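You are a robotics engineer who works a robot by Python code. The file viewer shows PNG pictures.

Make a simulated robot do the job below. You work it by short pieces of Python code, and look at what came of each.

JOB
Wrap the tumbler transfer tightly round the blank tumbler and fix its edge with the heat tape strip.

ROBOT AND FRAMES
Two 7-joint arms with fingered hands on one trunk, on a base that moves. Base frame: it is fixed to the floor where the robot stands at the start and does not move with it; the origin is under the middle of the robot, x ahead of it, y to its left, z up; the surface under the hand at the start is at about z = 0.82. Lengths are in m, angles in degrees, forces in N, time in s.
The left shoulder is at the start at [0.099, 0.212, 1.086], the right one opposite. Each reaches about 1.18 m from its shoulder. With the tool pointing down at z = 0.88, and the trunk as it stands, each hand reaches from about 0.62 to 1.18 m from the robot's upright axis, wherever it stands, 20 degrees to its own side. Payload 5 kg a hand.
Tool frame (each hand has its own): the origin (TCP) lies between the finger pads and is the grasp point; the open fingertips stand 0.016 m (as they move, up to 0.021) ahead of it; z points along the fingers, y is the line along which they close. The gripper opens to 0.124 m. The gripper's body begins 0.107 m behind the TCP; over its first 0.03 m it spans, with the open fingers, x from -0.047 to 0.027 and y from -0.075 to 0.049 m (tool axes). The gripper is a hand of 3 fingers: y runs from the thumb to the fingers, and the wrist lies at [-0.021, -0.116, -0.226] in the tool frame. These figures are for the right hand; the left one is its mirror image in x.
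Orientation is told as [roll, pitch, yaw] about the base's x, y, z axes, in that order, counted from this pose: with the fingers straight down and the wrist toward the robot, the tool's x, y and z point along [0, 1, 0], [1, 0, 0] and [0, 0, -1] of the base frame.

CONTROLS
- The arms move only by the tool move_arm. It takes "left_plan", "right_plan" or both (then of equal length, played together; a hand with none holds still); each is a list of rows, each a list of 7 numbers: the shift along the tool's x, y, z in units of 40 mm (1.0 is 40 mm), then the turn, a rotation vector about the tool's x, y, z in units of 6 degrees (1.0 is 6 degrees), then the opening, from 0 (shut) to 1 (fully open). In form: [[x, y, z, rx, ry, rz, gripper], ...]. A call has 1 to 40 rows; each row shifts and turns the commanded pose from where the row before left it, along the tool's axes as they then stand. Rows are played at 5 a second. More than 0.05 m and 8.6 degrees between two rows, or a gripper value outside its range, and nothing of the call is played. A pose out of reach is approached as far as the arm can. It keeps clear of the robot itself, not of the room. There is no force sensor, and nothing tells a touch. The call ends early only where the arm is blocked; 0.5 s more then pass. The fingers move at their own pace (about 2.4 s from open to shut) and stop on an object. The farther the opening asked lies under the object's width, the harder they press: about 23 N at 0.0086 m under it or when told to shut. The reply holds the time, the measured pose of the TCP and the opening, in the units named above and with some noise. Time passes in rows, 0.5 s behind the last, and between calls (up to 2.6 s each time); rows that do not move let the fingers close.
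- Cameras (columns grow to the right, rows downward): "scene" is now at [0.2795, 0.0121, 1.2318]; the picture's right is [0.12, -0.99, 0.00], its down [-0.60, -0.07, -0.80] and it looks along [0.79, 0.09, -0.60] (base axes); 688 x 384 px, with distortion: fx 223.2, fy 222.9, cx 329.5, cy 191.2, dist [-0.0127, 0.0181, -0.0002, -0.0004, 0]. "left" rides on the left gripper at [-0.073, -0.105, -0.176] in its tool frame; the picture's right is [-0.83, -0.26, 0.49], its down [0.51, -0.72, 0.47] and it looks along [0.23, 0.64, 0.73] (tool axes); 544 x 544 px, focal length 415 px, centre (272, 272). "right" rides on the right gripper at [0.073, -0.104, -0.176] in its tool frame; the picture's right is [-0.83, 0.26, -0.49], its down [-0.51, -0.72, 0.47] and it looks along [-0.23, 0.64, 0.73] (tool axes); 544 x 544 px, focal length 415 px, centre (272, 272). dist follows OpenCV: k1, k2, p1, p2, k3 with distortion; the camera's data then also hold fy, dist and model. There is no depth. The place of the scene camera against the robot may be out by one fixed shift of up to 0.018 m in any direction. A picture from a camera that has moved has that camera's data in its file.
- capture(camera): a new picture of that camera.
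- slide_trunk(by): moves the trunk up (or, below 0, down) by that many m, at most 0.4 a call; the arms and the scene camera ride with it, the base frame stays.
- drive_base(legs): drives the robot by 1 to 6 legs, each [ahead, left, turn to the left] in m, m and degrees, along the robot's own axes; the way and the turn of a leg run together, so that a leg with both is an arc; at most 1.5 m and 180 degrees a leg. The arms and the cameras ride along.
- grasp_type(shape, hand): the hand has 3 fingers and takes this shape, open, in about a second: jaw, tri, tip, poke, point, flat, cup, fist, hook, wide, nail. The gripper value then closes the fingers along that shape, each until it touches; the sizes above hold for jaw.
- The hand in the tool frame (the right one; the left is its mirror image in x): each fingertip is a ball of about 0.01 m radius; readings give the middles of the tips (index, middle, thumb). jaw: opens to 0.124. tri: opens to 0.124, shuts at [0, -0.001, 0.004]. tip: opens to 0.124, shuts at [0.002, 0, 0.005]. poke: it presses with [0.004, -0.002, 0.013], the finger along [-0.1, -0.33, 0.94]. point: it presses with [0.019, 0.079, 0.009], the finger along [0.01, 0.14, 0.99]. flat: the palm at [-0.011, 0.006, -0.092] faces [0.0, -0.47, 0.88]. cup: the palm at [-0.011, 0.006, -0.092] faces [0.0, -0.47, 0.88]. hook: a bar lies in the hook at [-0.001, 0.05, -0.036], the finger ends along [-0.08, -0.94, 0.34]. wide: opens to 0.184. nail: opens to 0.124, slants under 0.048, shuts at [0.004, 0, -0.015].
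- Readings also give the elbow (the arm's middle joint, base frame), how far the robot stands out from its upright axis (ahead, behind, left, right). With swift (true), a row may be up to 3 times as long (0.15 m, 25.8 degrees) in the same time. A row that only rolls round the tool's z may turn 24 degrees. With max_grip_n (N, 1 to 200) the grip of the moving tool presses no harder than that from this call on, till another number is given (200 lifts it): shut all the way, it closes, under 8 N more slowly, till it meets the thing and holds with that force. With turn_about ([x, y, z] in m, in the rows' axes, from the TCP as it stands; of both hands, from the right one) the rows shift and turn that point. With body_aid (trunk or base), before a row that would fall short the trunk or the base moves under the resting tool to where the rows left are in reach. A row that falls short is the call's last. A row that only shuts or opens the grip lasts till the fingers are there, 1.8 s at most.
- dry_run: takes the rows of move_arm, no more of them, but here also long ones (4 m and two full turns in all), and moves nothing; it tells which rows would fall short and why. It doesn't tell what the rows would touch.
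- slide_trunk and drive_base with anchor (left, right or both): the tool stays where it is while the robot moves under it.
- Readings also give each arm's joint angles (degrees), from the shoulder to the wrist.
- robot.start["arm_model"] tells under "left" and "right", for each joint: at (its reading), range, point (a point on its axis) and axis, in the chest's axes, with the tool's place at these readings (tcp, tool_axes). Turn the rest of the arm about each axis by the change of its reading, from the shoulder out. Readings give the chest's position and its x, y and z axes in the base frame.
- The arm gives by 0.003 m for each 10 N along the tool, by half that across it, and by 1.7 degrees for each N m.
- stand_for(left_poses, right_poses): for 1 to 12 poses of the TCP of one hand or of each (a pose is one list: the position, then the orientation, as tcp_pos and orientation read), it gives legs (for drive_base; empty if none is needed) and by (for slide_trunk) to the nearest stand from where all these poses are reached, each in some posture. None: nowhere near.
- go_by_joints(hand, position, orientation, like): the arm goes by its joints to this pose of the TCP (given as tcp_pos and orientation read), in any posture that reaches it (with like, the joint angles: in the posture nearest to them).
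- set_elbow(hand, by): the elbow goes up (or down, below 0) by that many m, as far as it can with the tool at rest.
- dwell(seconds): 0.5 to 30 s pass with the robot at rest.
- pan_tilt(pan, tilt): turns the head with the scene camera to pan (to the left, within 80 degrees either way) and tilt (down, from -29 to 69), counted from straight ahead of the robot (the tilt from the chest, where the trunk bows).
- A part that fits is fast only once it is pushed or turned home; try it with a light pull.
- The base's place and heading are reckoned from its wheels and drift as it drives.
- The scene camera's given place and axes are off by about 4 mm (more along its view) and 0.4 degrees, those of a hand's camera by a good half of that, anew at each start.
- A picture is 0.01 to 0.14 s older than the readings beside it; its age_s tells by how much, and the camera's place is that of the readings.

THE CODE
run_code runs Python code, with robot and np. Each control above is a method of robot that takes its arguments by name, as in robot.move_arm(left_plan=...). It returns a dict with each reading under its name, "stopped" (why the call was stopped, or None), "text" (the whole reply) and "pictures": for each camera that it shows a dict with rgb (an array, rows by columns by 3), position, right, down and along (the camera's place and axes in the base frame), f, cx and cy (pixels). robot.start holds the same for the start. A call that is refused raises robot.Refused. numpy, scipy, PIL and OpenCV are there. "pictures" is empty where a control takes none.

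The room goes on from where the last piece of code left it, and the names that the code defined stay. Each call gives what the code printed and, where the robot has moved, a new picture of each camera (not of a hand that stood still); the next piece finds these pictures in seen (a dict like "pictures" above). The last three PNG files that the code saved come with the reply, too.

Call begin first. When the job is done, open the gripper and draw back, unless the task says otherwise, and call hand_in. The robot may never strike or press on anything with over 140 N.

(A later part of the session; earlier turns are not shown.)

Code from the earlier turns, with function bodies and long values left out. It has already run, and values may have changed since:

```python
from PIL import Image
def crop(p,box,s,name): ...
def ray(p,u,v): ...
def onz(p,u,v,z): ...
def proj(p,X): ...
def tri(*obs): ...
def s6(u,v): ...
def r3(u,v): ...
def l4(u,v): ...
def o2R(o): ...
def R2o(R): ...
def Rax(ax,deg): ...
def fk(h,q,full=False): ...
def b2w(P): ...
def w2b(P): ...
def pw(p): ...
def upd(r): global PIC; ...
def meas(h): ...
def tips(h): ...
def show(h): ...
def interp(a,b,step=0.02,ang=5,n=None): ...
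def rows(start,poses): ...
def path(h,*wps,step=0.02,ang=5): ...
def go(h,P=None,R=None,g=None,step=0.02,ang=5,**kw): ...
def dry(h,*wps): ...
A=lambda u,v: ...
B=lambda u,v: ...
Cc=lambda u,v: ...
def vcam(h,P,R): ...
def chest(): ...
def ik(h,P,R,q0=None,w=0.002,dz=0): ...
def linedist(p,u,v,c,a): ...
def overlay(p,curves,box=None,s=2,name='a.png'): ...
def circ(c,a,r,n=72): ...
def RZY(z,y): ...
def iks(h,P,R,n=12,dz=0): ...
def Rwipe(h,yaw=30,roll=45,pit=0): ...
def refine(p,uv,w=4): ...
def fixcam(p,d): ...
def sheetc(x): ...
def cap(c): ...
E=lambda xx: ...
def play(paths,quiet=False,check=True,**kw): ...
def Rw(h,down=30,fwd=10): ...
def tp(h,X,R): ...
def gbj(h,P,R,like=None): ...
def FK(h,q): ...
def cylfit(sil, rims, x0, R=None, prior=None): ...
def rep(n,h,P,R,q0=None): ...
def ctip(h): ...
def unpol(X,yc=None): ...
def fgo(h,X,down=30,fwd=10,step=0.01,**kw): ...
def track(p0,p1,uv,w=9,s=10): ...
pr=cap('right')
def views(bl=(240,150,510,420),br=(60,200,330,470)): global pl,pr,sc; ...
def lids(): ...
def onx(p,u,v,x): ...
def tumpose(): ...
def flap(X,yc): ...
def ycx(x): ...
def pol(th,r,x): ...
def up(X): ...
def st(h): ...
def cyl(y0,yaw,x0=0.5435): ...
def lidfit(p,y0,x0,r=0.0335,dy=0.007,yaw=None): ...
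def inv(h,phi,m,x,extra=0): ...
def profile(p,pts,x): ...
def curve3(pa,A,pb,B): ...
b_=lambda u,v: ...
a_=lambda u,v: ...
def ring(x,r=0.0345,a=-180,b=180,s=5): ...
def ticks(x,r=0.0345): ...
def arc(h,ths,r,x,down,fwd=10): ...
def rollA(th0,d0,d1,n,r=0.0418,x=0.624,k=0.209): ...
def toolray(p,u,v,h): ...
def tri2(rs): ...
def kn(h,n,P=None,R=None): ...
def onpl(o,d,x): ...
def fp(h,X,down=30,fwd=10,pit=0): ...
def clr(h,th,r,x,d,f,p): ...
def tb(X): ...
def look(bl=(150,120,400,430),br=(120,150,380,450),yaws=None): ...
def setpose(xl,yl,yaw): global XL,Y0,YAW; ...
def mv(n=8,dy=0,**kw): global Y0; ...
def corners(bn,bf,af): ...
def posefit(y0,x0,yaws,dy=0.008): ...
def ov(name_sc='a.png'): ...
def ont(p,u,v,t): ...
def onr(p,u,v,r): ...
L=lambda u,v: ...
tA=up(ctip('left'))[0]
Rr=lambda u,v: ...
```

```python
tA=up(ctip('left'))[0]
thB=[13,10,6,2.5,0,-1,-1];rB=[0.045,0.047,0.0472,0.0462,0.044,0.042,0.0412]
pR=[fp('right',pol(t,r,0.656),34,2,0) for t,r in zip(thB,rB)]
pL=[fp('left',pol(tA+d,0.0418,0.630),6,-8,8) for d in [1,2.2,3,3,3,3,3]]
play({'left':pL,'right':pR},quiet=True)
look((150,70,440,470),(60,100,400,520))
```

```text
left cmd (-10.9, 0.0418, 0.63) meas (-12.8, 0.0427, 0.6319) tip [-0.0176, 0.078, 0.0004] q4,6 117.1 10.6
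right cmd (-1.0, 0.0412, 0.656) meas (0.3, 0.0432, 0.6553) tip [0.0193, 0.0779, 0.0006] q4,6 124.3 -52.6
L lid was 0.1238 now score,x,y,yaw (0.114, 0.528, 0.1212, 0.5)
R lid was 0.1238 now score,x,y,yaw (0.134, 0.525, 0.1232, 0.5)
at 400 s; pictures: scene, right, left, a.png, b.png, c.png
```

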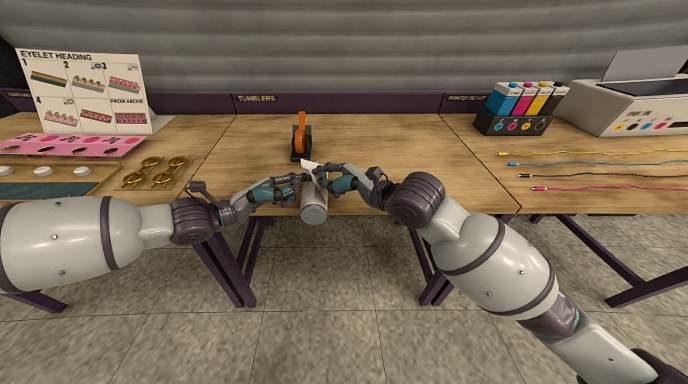

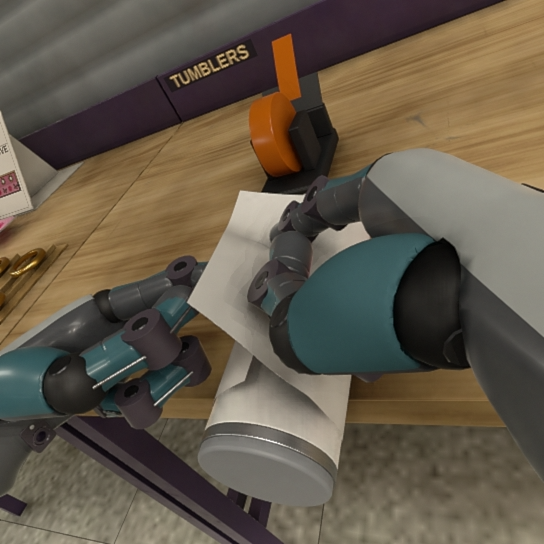

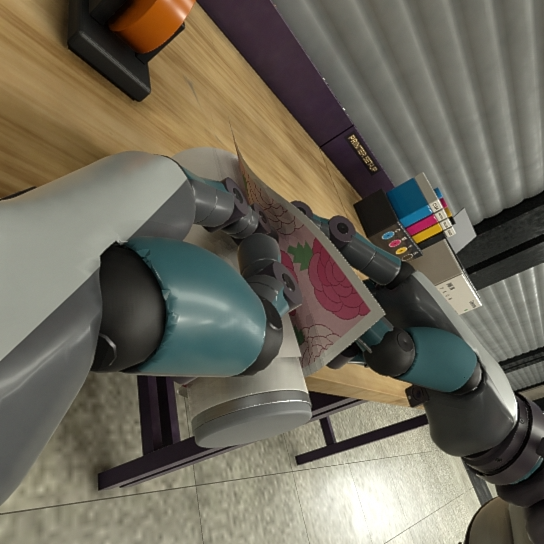

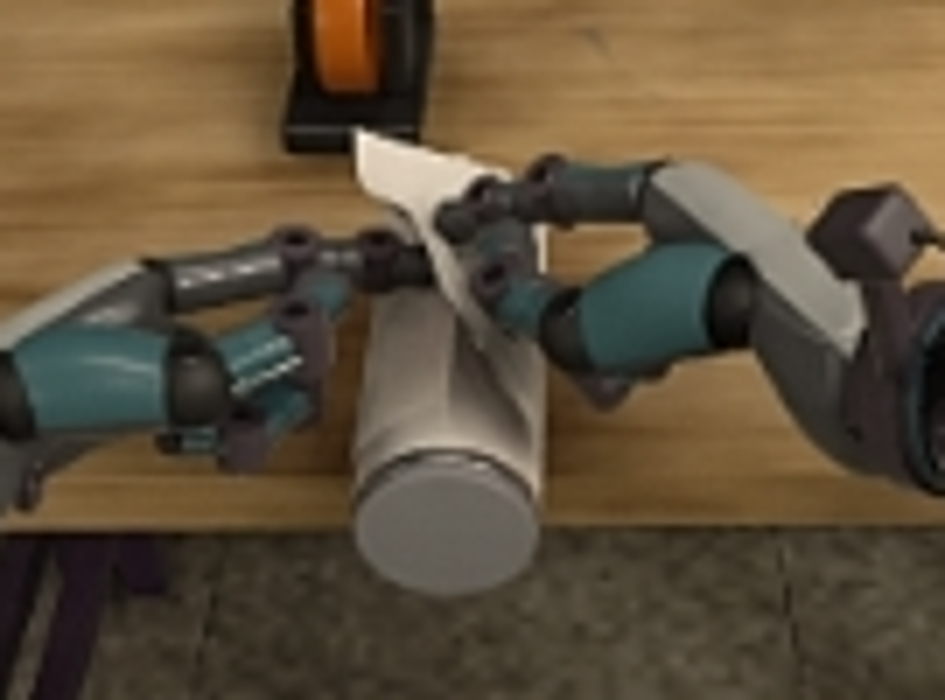

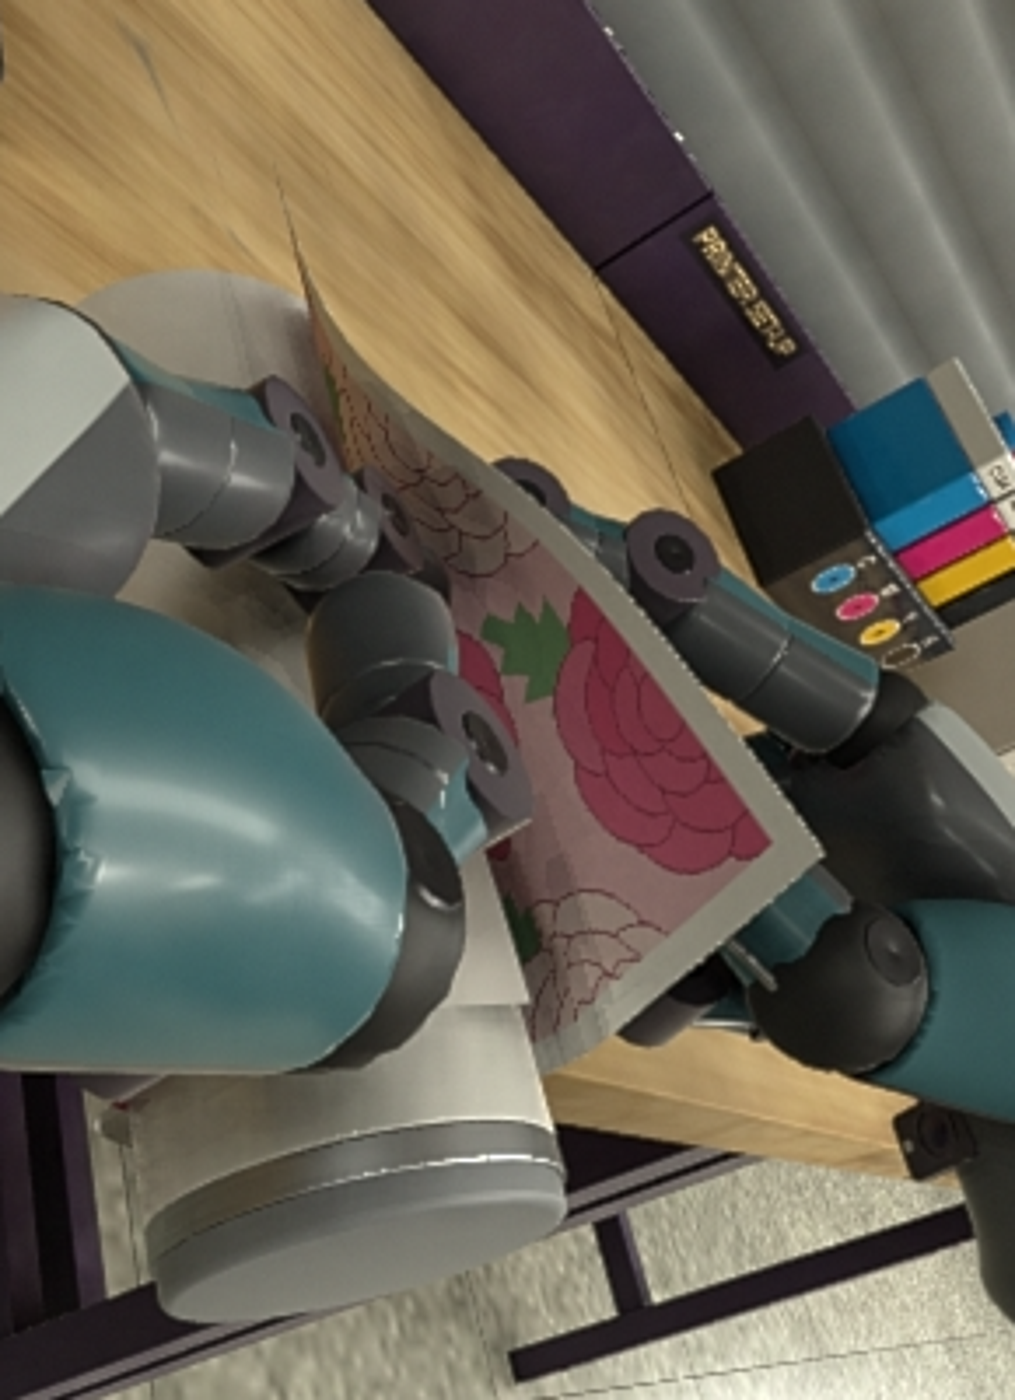

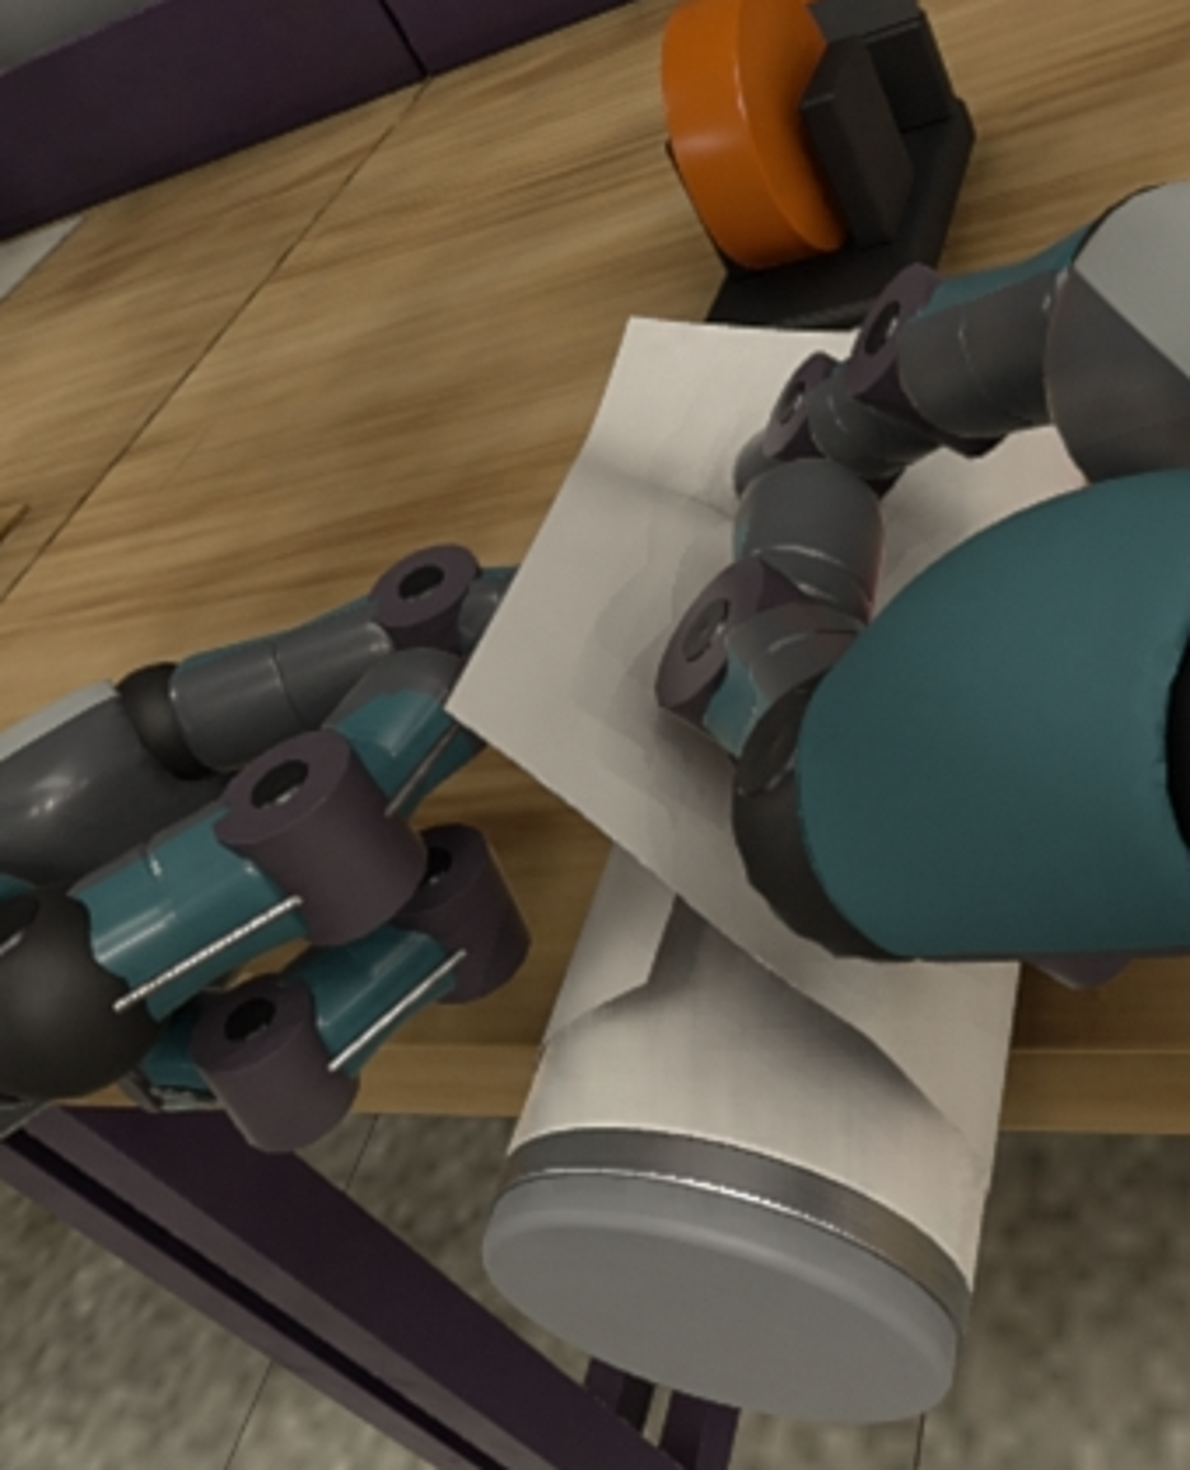

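```python
setpose(0.5265,0.1225,0.5);st('left');st('right')
mv(7,left=(-13,0.0432,0.611,4,-8,8))
mv(5,right=(-9,0.0418,0.656,36),left=(-17,0.0435))
look((150,70,440,470),(60,100,400,520))
```

```text
left cmd (-12.6, 0.0421, 0.63) meas (-14.5, 0.043, 0.6319) tip [-0.0176, 0.078, 0.0004] q4,6 117.1 10.6
right cmd (-2.8, 0.0412, 0.656) meas (-1.4, 0.0432, 0.6553) tip [0.0193, 0.0779, 0.0006] q4,6 124.3 -52.6
left cmd (-17.0, 0.0435, 0.611) meas (-16.4, 0.0413, 0.6122) tip [-0.0176, 0.0781, 0.0012] q4,6 119.3 11.1
right cmd (-9.0, 0.0418, 0.656) meas (-9.3, 0.0431, 0.6557) tip [0.0193, 0.0779, 0.0006] q4,6 124.3 -54.6
L lid was 0.1225 now score,x,y,yaw (0.189, 0.5295, 0.1191, 0.5)
R lid was 0.1225 now score,x,y,yaw (0.112, 0.5255, 0.1211, 0.5)
at 403 s; pictures: scene, right, left, a.png, b.png, c.png
```

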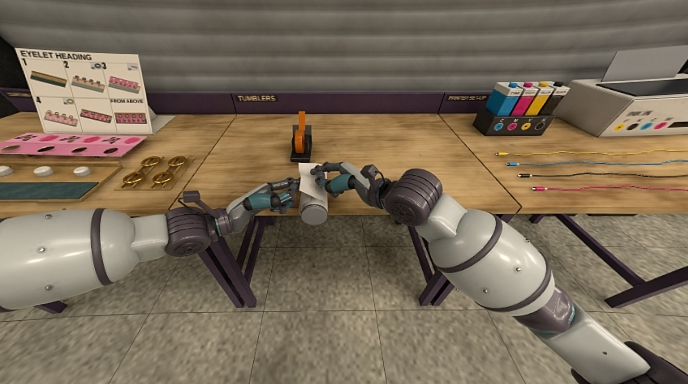

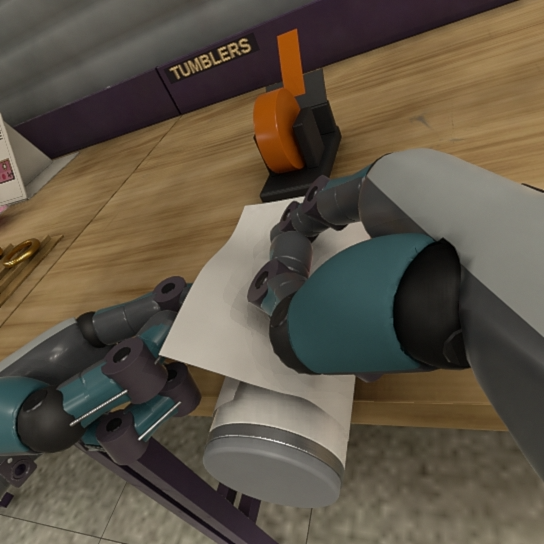

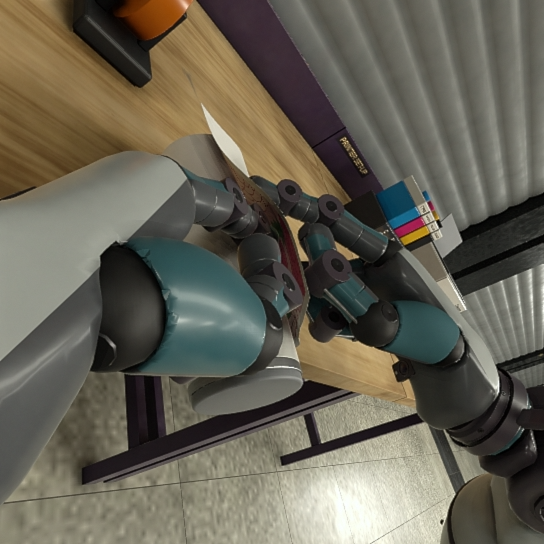

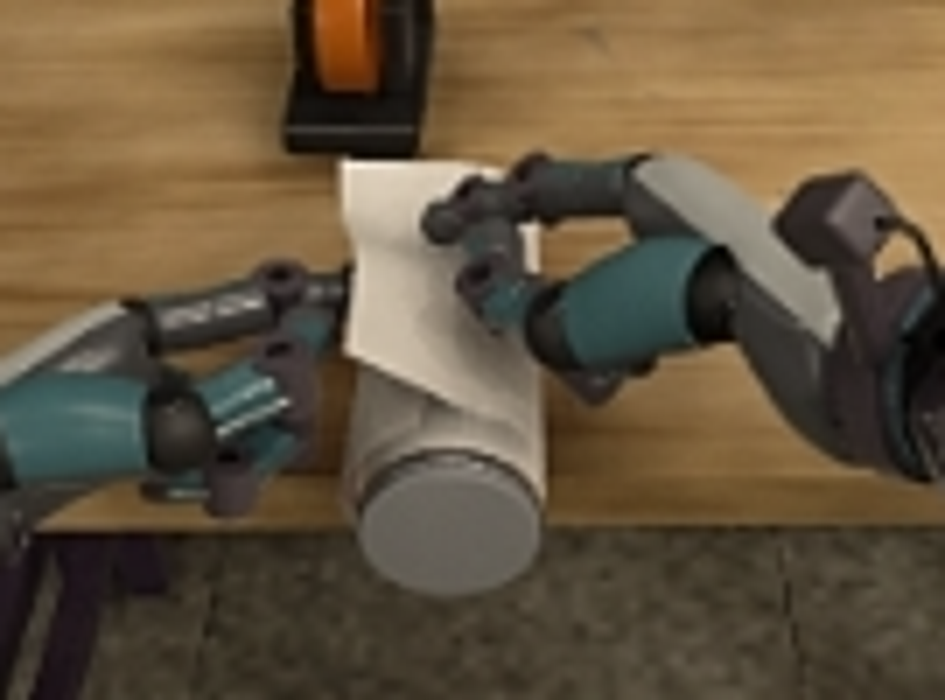

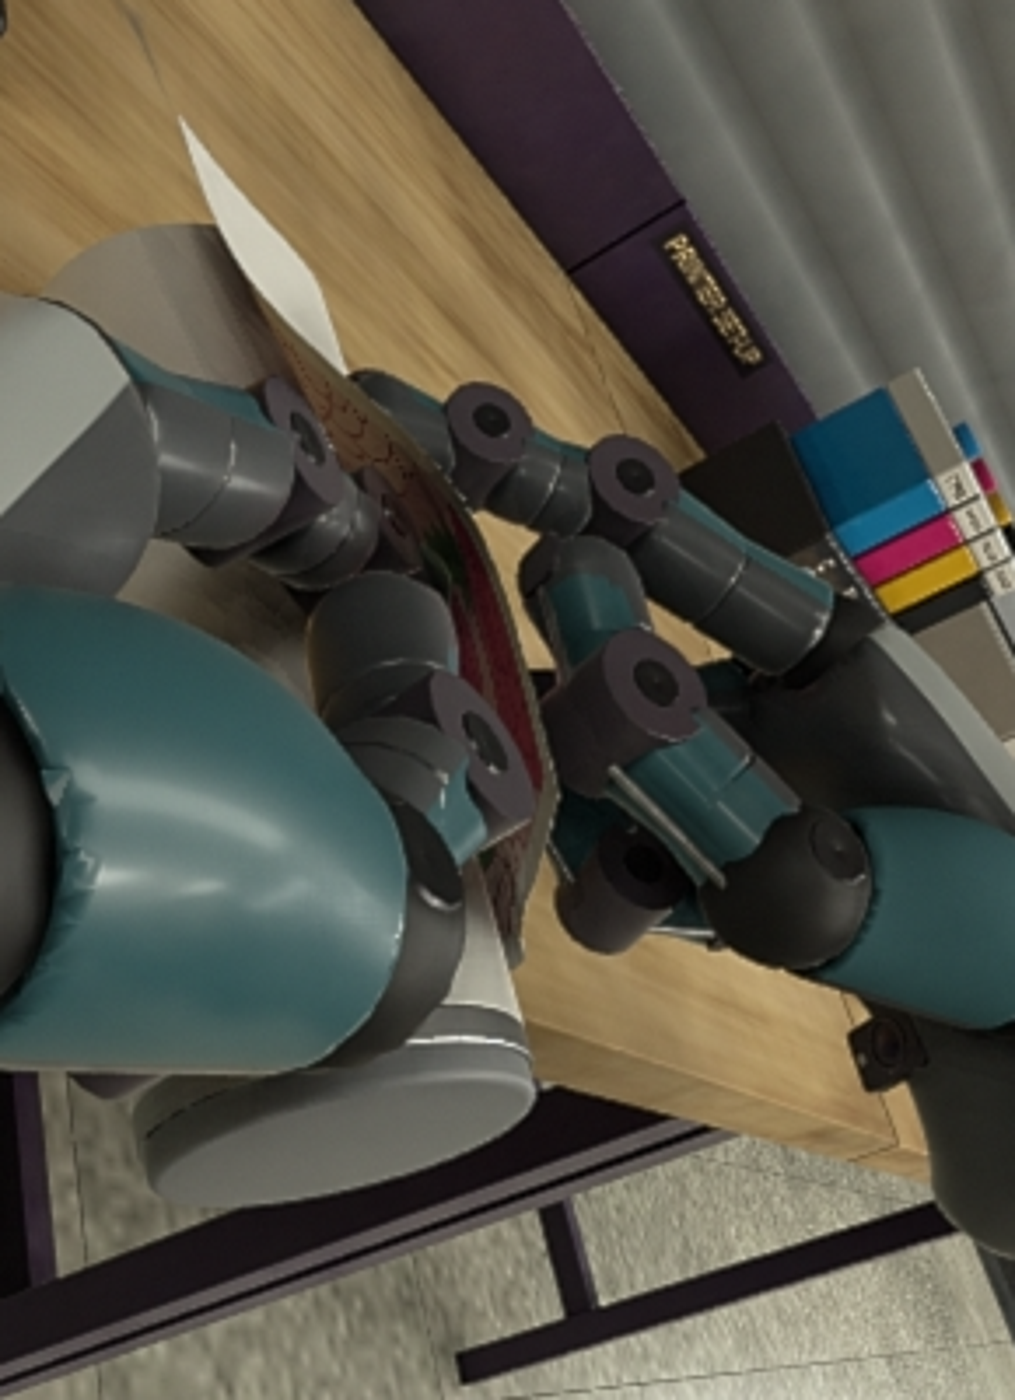

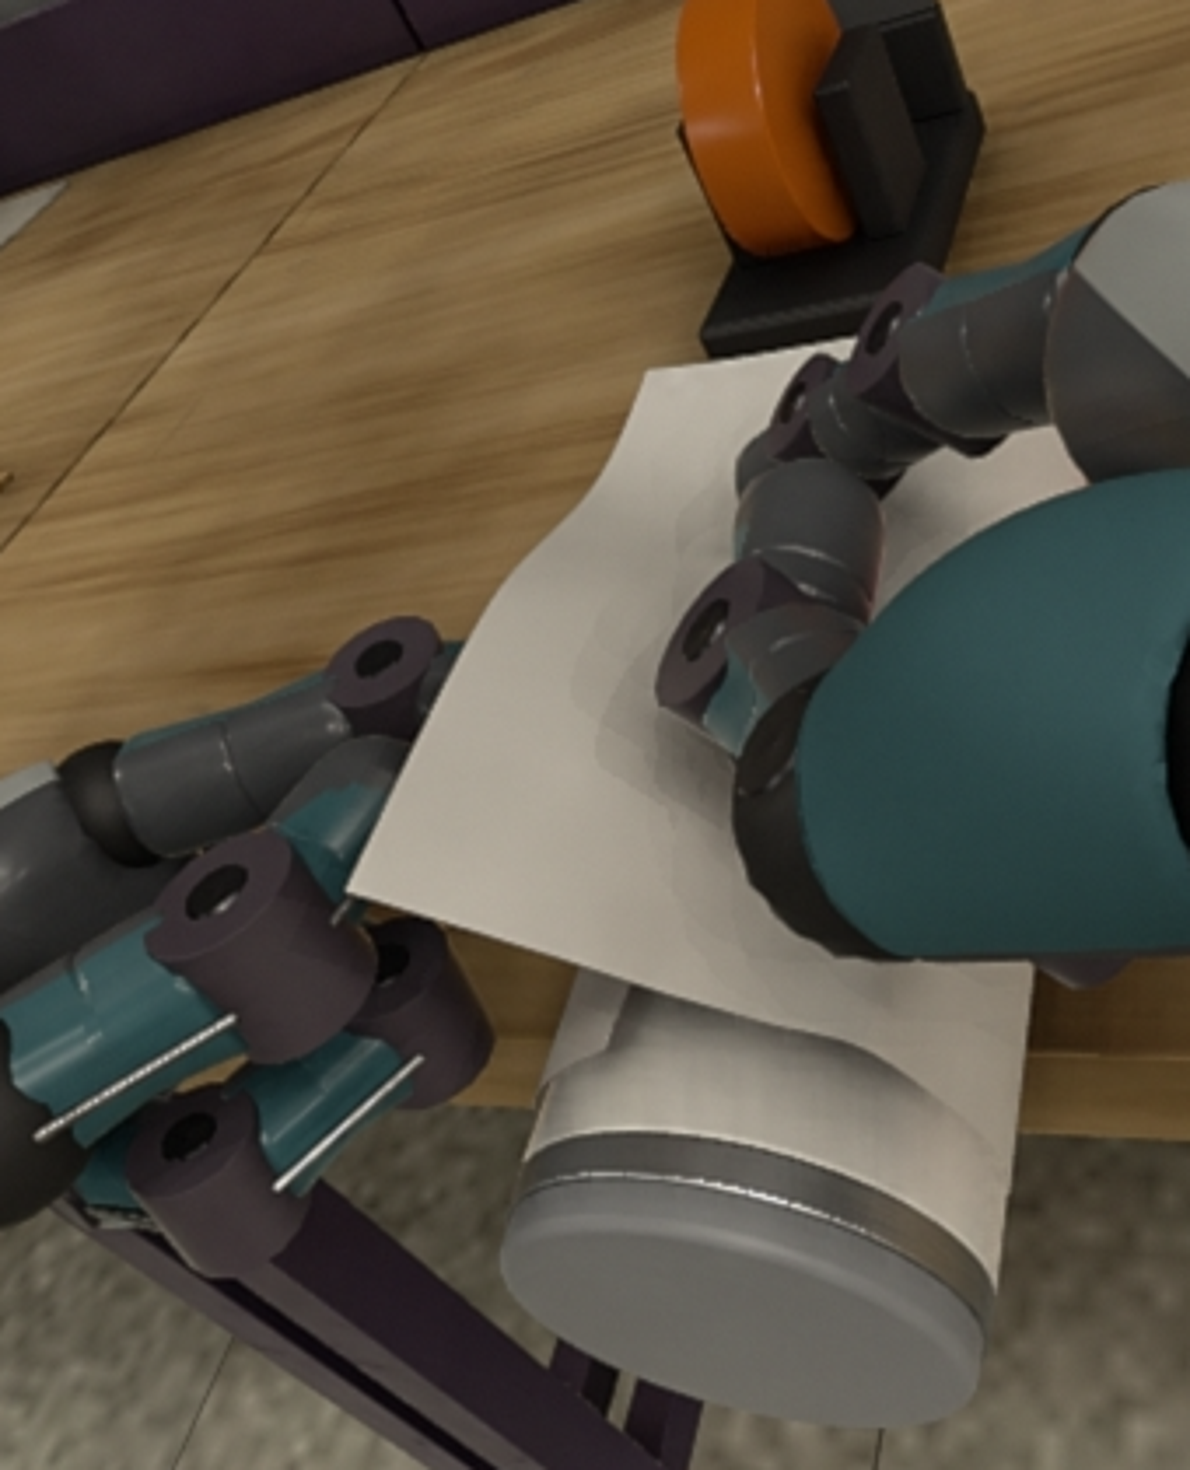

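```python
import inspect
look((150,70,440,470),(60,100,400,520))
```

```text
left cmd (-17.0, 0.0435, 0.611) meas (-16.4, 0.0413, 0.6122) tip [-0.0176, 0.0781, 0.0012] q4,6 119.3 11.1
right cmd (-9.0, 0.0418, 0.656) meas (-9.3, 0.0431, 0.6557) tip [0.0193, 0.0779, 0.0006] q4,6 124.3 -54.6
L lid was 0.1225 now score,x,y,yaw (0.19, 0.5295, 0.1191, 0.5)
R lid was 0.1225 now score,x,y,yaw (0.113, 0.5255, 0.1211, 0.5)
at 403 s; pictures: a.png, b.png, c.png
```

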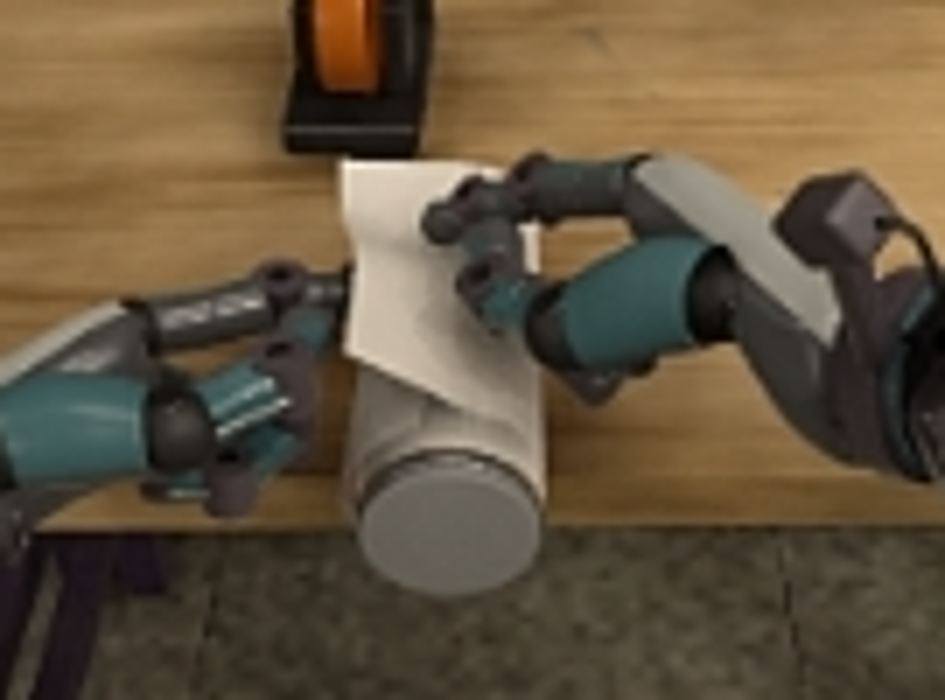

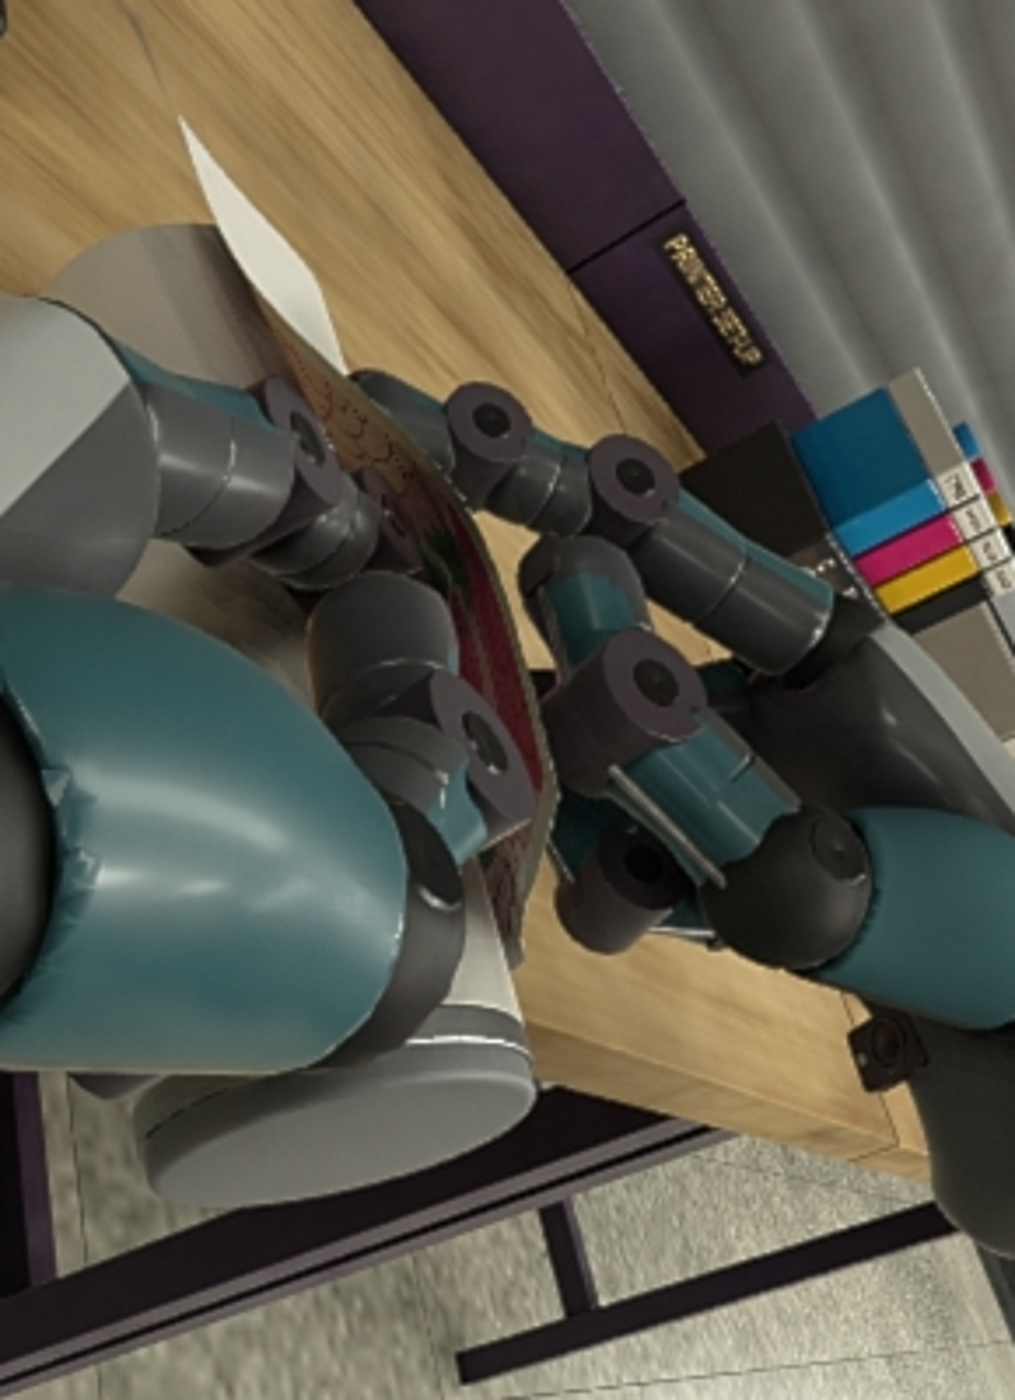

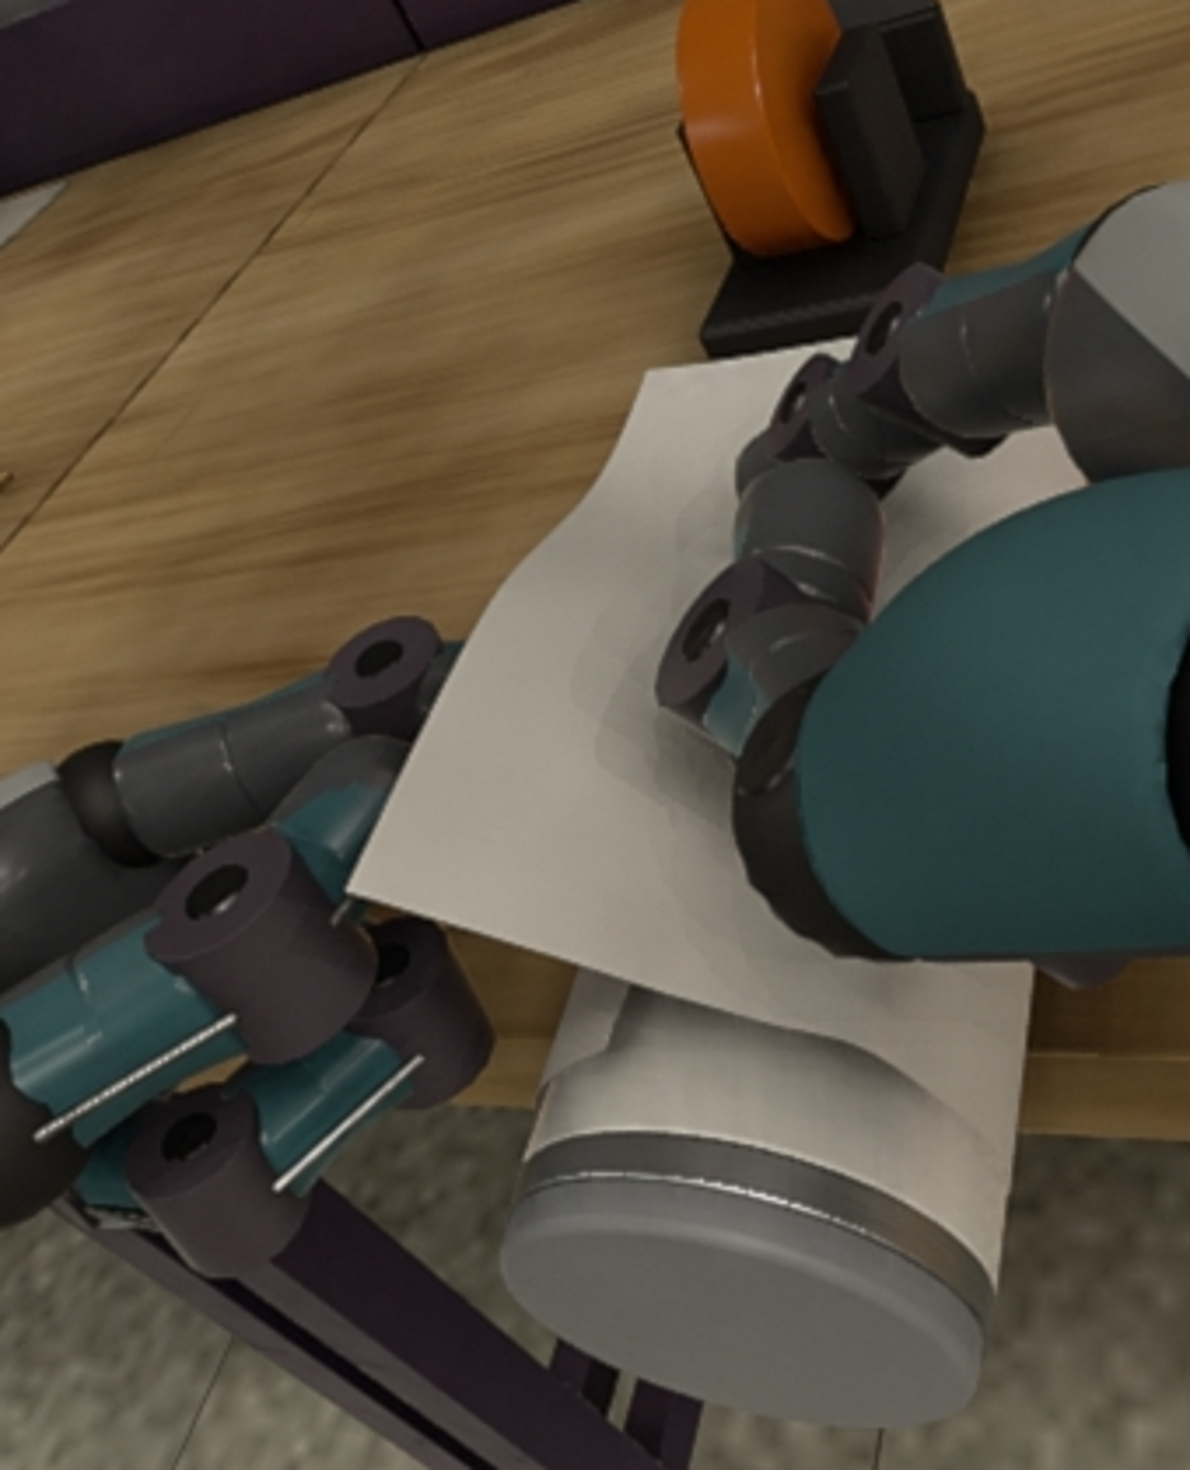

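```python
setpose(0.527,0.120,0.5)
for u,v in [(610,1050),(630,990),(545,1080)]:
    for r in (0.0345,0.037,0.040):
        print((u,v),r,tb(onr(pr,*Rr(u,v),r)))
print('B corners',[tb(ont(pr,*Rr(347,890),t)) for t in (0.025,0.03)])
print(tb(ctip('left')),tb(ctip('right')))
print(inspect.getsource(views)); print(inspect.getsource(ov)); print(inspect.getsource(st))
crop(pr,(190,350,370,520),6,'a.png') if False else None
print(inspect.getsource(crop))
```

```text
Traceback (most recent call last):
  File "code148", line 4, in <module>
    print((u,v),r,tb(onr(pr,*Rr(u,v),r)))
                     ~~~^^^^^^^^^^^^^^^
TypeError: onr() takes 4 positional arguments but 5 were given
at 403 s; pictures: none, as the robot has not moved
```

```python
print(Rr(0,0)[1:],L(0,0)[1:])
for u,v in [(610,1050),(630,990),(545,1080)]:
    for r in (0.0345,0.037,0.040):
        print((u,v),r,tb(onr(*Rr(u,v),r)))
print('B corners',[tb(ont(*Rr(347,890),t)) for t in (0.025,0.03)])
print(tb(ctip('left')),tb(ctip('right')))
```

```text
(60.0, 100.0) (150.0, 70.0)
(610, 1050) 0.0345 th -21.5 r 0.0345 t 0.0226 | flat(B) -21.5 flat(A) -21.5
(610, 1050) 0.037 th -16.1 r 0.0370 t 0.0207 | flat(B) -17.1 flat(A) -15.1
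(610, 1050) 0.04 th -11.1 r 0.0400 t 0.0186 | flat(B) -14.3 flat(A) -7.8
(630, 990) 0.0345 th -21.2 r 0.0345 t 0.0318 | flat(B) -21.2 flat(A) -21.2
(630, 990) 0.037 th -15.9 r 0.0370 t 0.0297 | flat(B) -16.9 flat(A) -14.8
(630, 990) 0.04 th -10.9 r 0.0400 t 0.0274 | flat(B) -14.1 flat(A) -7.7
(545, 1080) 0.0345 th -53.1 r 0.0364 t 0.0232 | flat(B) -53.7 flat(A) -52.4
(545, 1080) 0.037 th -42.9 r 0.0370 t 0.0205 | flat(B) -43.9 flat(A) -41.9
(545, 1080) 0.04 th -28.6 r 0.0400 t 0.0163 | flat(B) -31.8 flat(A) -25.4
B corners ['th -27.8 r 0.0760 t 0.0250 | flat(B) -77.2 flat(A) 21.7', 'th -35.4 r 0.0741 t 0.0300 | flat(B) -82.0 flat(A) 11.2']
th -20.1 r 0.0443 t 0.0841 | flat(B) -27.4 flat(A) -12.8 th -12.4 r 0.0423 t 0.1291 | flat(B) -17.6 flat(A) -7.1
at 403 s; pictures: none, as the robot has not moved
```

```python
def enh(p,box,s,name,lo=2,hi=99):
    im=Image.fromarray(p['rgb']).crop(box);im=im.resize((int(im.width*s),int(im.height*s)),Image.BICUBIC)
    a=np.array(im).astype(float);g=a.mean(2);l,h=np.percentile(g,[lo,hi]);a=np.clip((a-l)/(h-l),0,1)*255
    Image.fromarray(a.astype(np.uint8)).save(name)
def avg(cam,n=4):
    ps=[cap(cam) for _ in range(n)];p=dict(ps[-1]);p['rgb']=np.mean([q['rgb'].astype(float) for q in ps],0).astype(np.uint8);return p
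sc=avg('scene');pr=avg('right');pl=avg('left')
enh(sc,(290,175,340,230),18,'a.png',15,99)
enh(pr,(190,350,370,460),6,'c.png',15,99)
enh(pl,(150,90,300,270),6,'b.png',10,99)
```

```text
at 403 s; pictures: a.png, c.png, b.png
```

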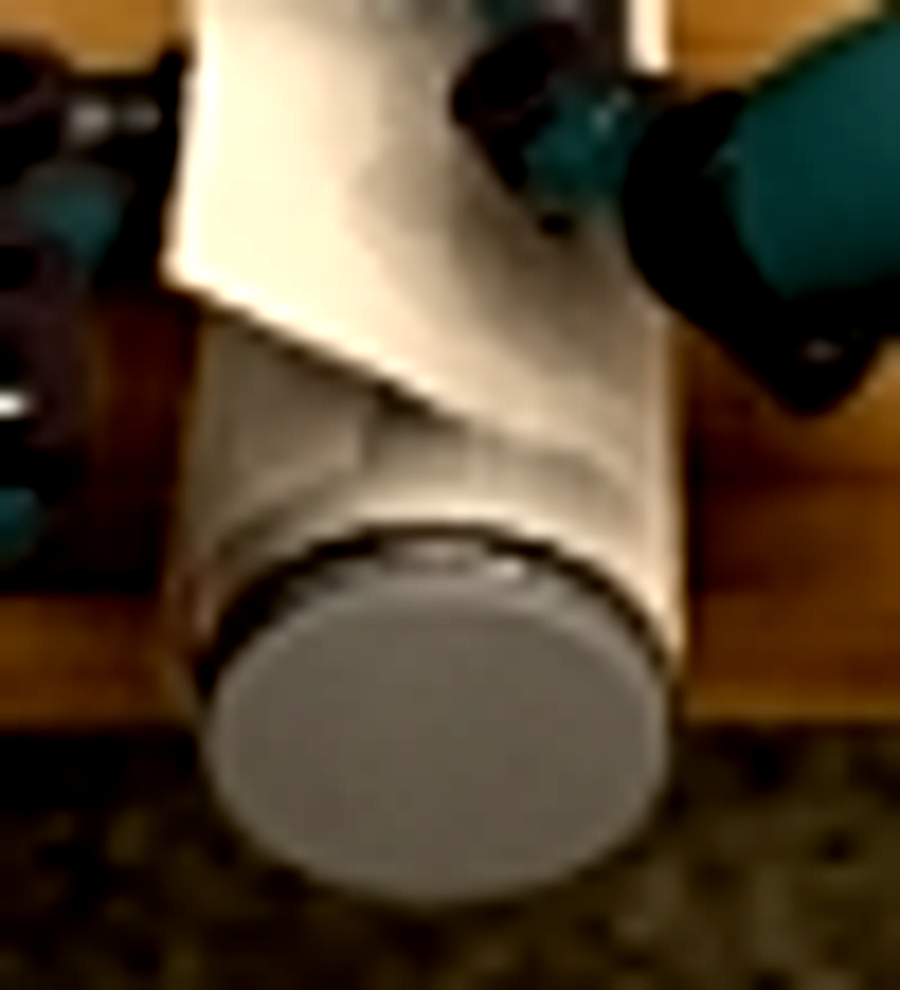

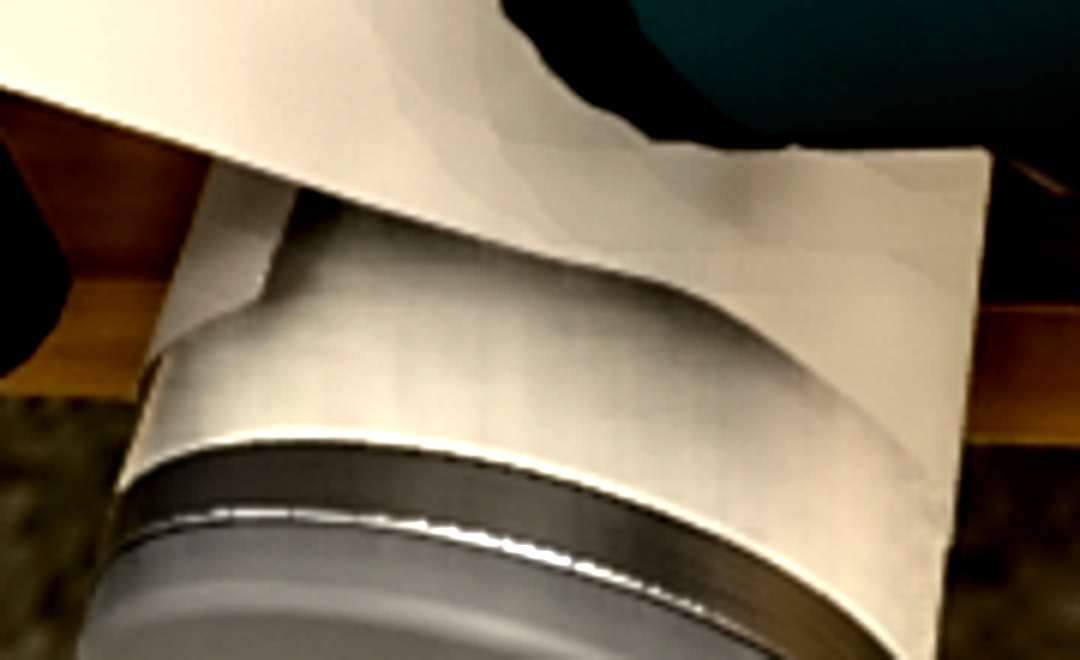

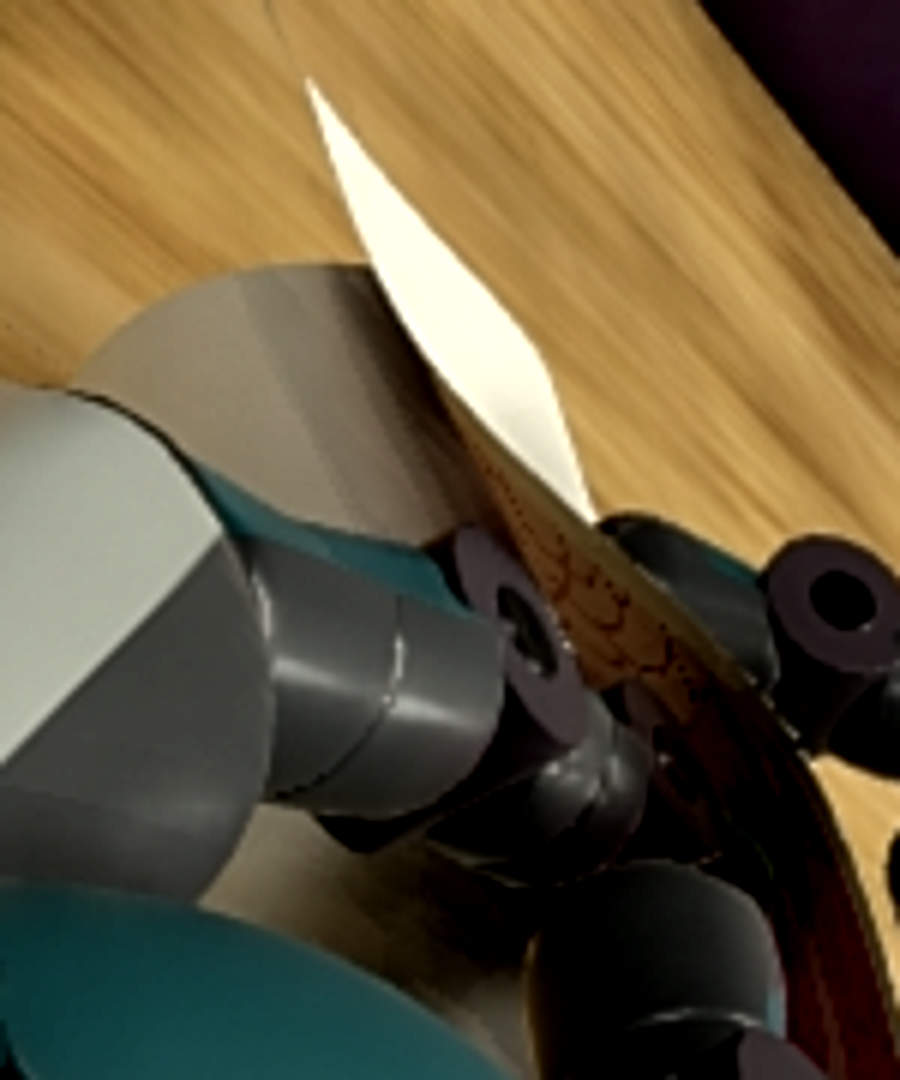

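```python
X=tri((sc,290+365/18,175+455/18),(pr,190+262/6,350+298/6))
print(X)
X=X[0] if isinstance(X,tuple) else X
print(tb(X))
for r in (0.0345,0.037,0.040): print(r,tb(onr(sc,290+365/18,175+455/18,r)),' | ',tb(onr(sc,290+372/18,175+400/18,r)))
X=tri((sc,290+168/18,175+272/18),Rr(347,890));X=X[0] if isinstance(X,tuple) else X;print('Bnear',tb(X))
X=tri((pl,150+308/6,90+75/6),Rr(645,372));X=X[0] if isinstance(X,tuple) else X;print('Bfar',tb(X))
ov()
```

```text
(array([0.549 , 0.1322, 0.8898]), [0.0011, 0.0011])
th -19.0 r 0.0370 t 0.0221 | flat(B) -20.0 flat(A) -17.9
0.0345 th -21.9 r 0.0345 t 0.0265 | flat(B) -21.9 flat(A) -21.9  |  th -21.0 r 0.0345 t 0.0375 | flat(B) -21.0 flat(A) -21.0
0.037 th -19.9 r 0.0370 t 0.0237 | flat(B) -20.9 flat(A) -18.9  |  th -19.1 r 0.0370 t 0.0346 | flat(B) -20.1 flat(A) -18.0
0.04 th -17.9 r 0.0400 t 0.0203 | flat(B) -21.1 flat(A) -14.7  |  th -17.1 r 0.0400 t 0.0311 | flat(B) -20.3 flat(A) -13.9
Bnear th -29.4 r 0.0759 t 0.0265 | flat(B) -78.7 flat(A) 19.9
Bfar th -53.8 r 0.0684 t 0.1822 | flat(B) -92.2 flat(A) -15.5
at 403 s; pictures: a.png, b.png, c.png
```

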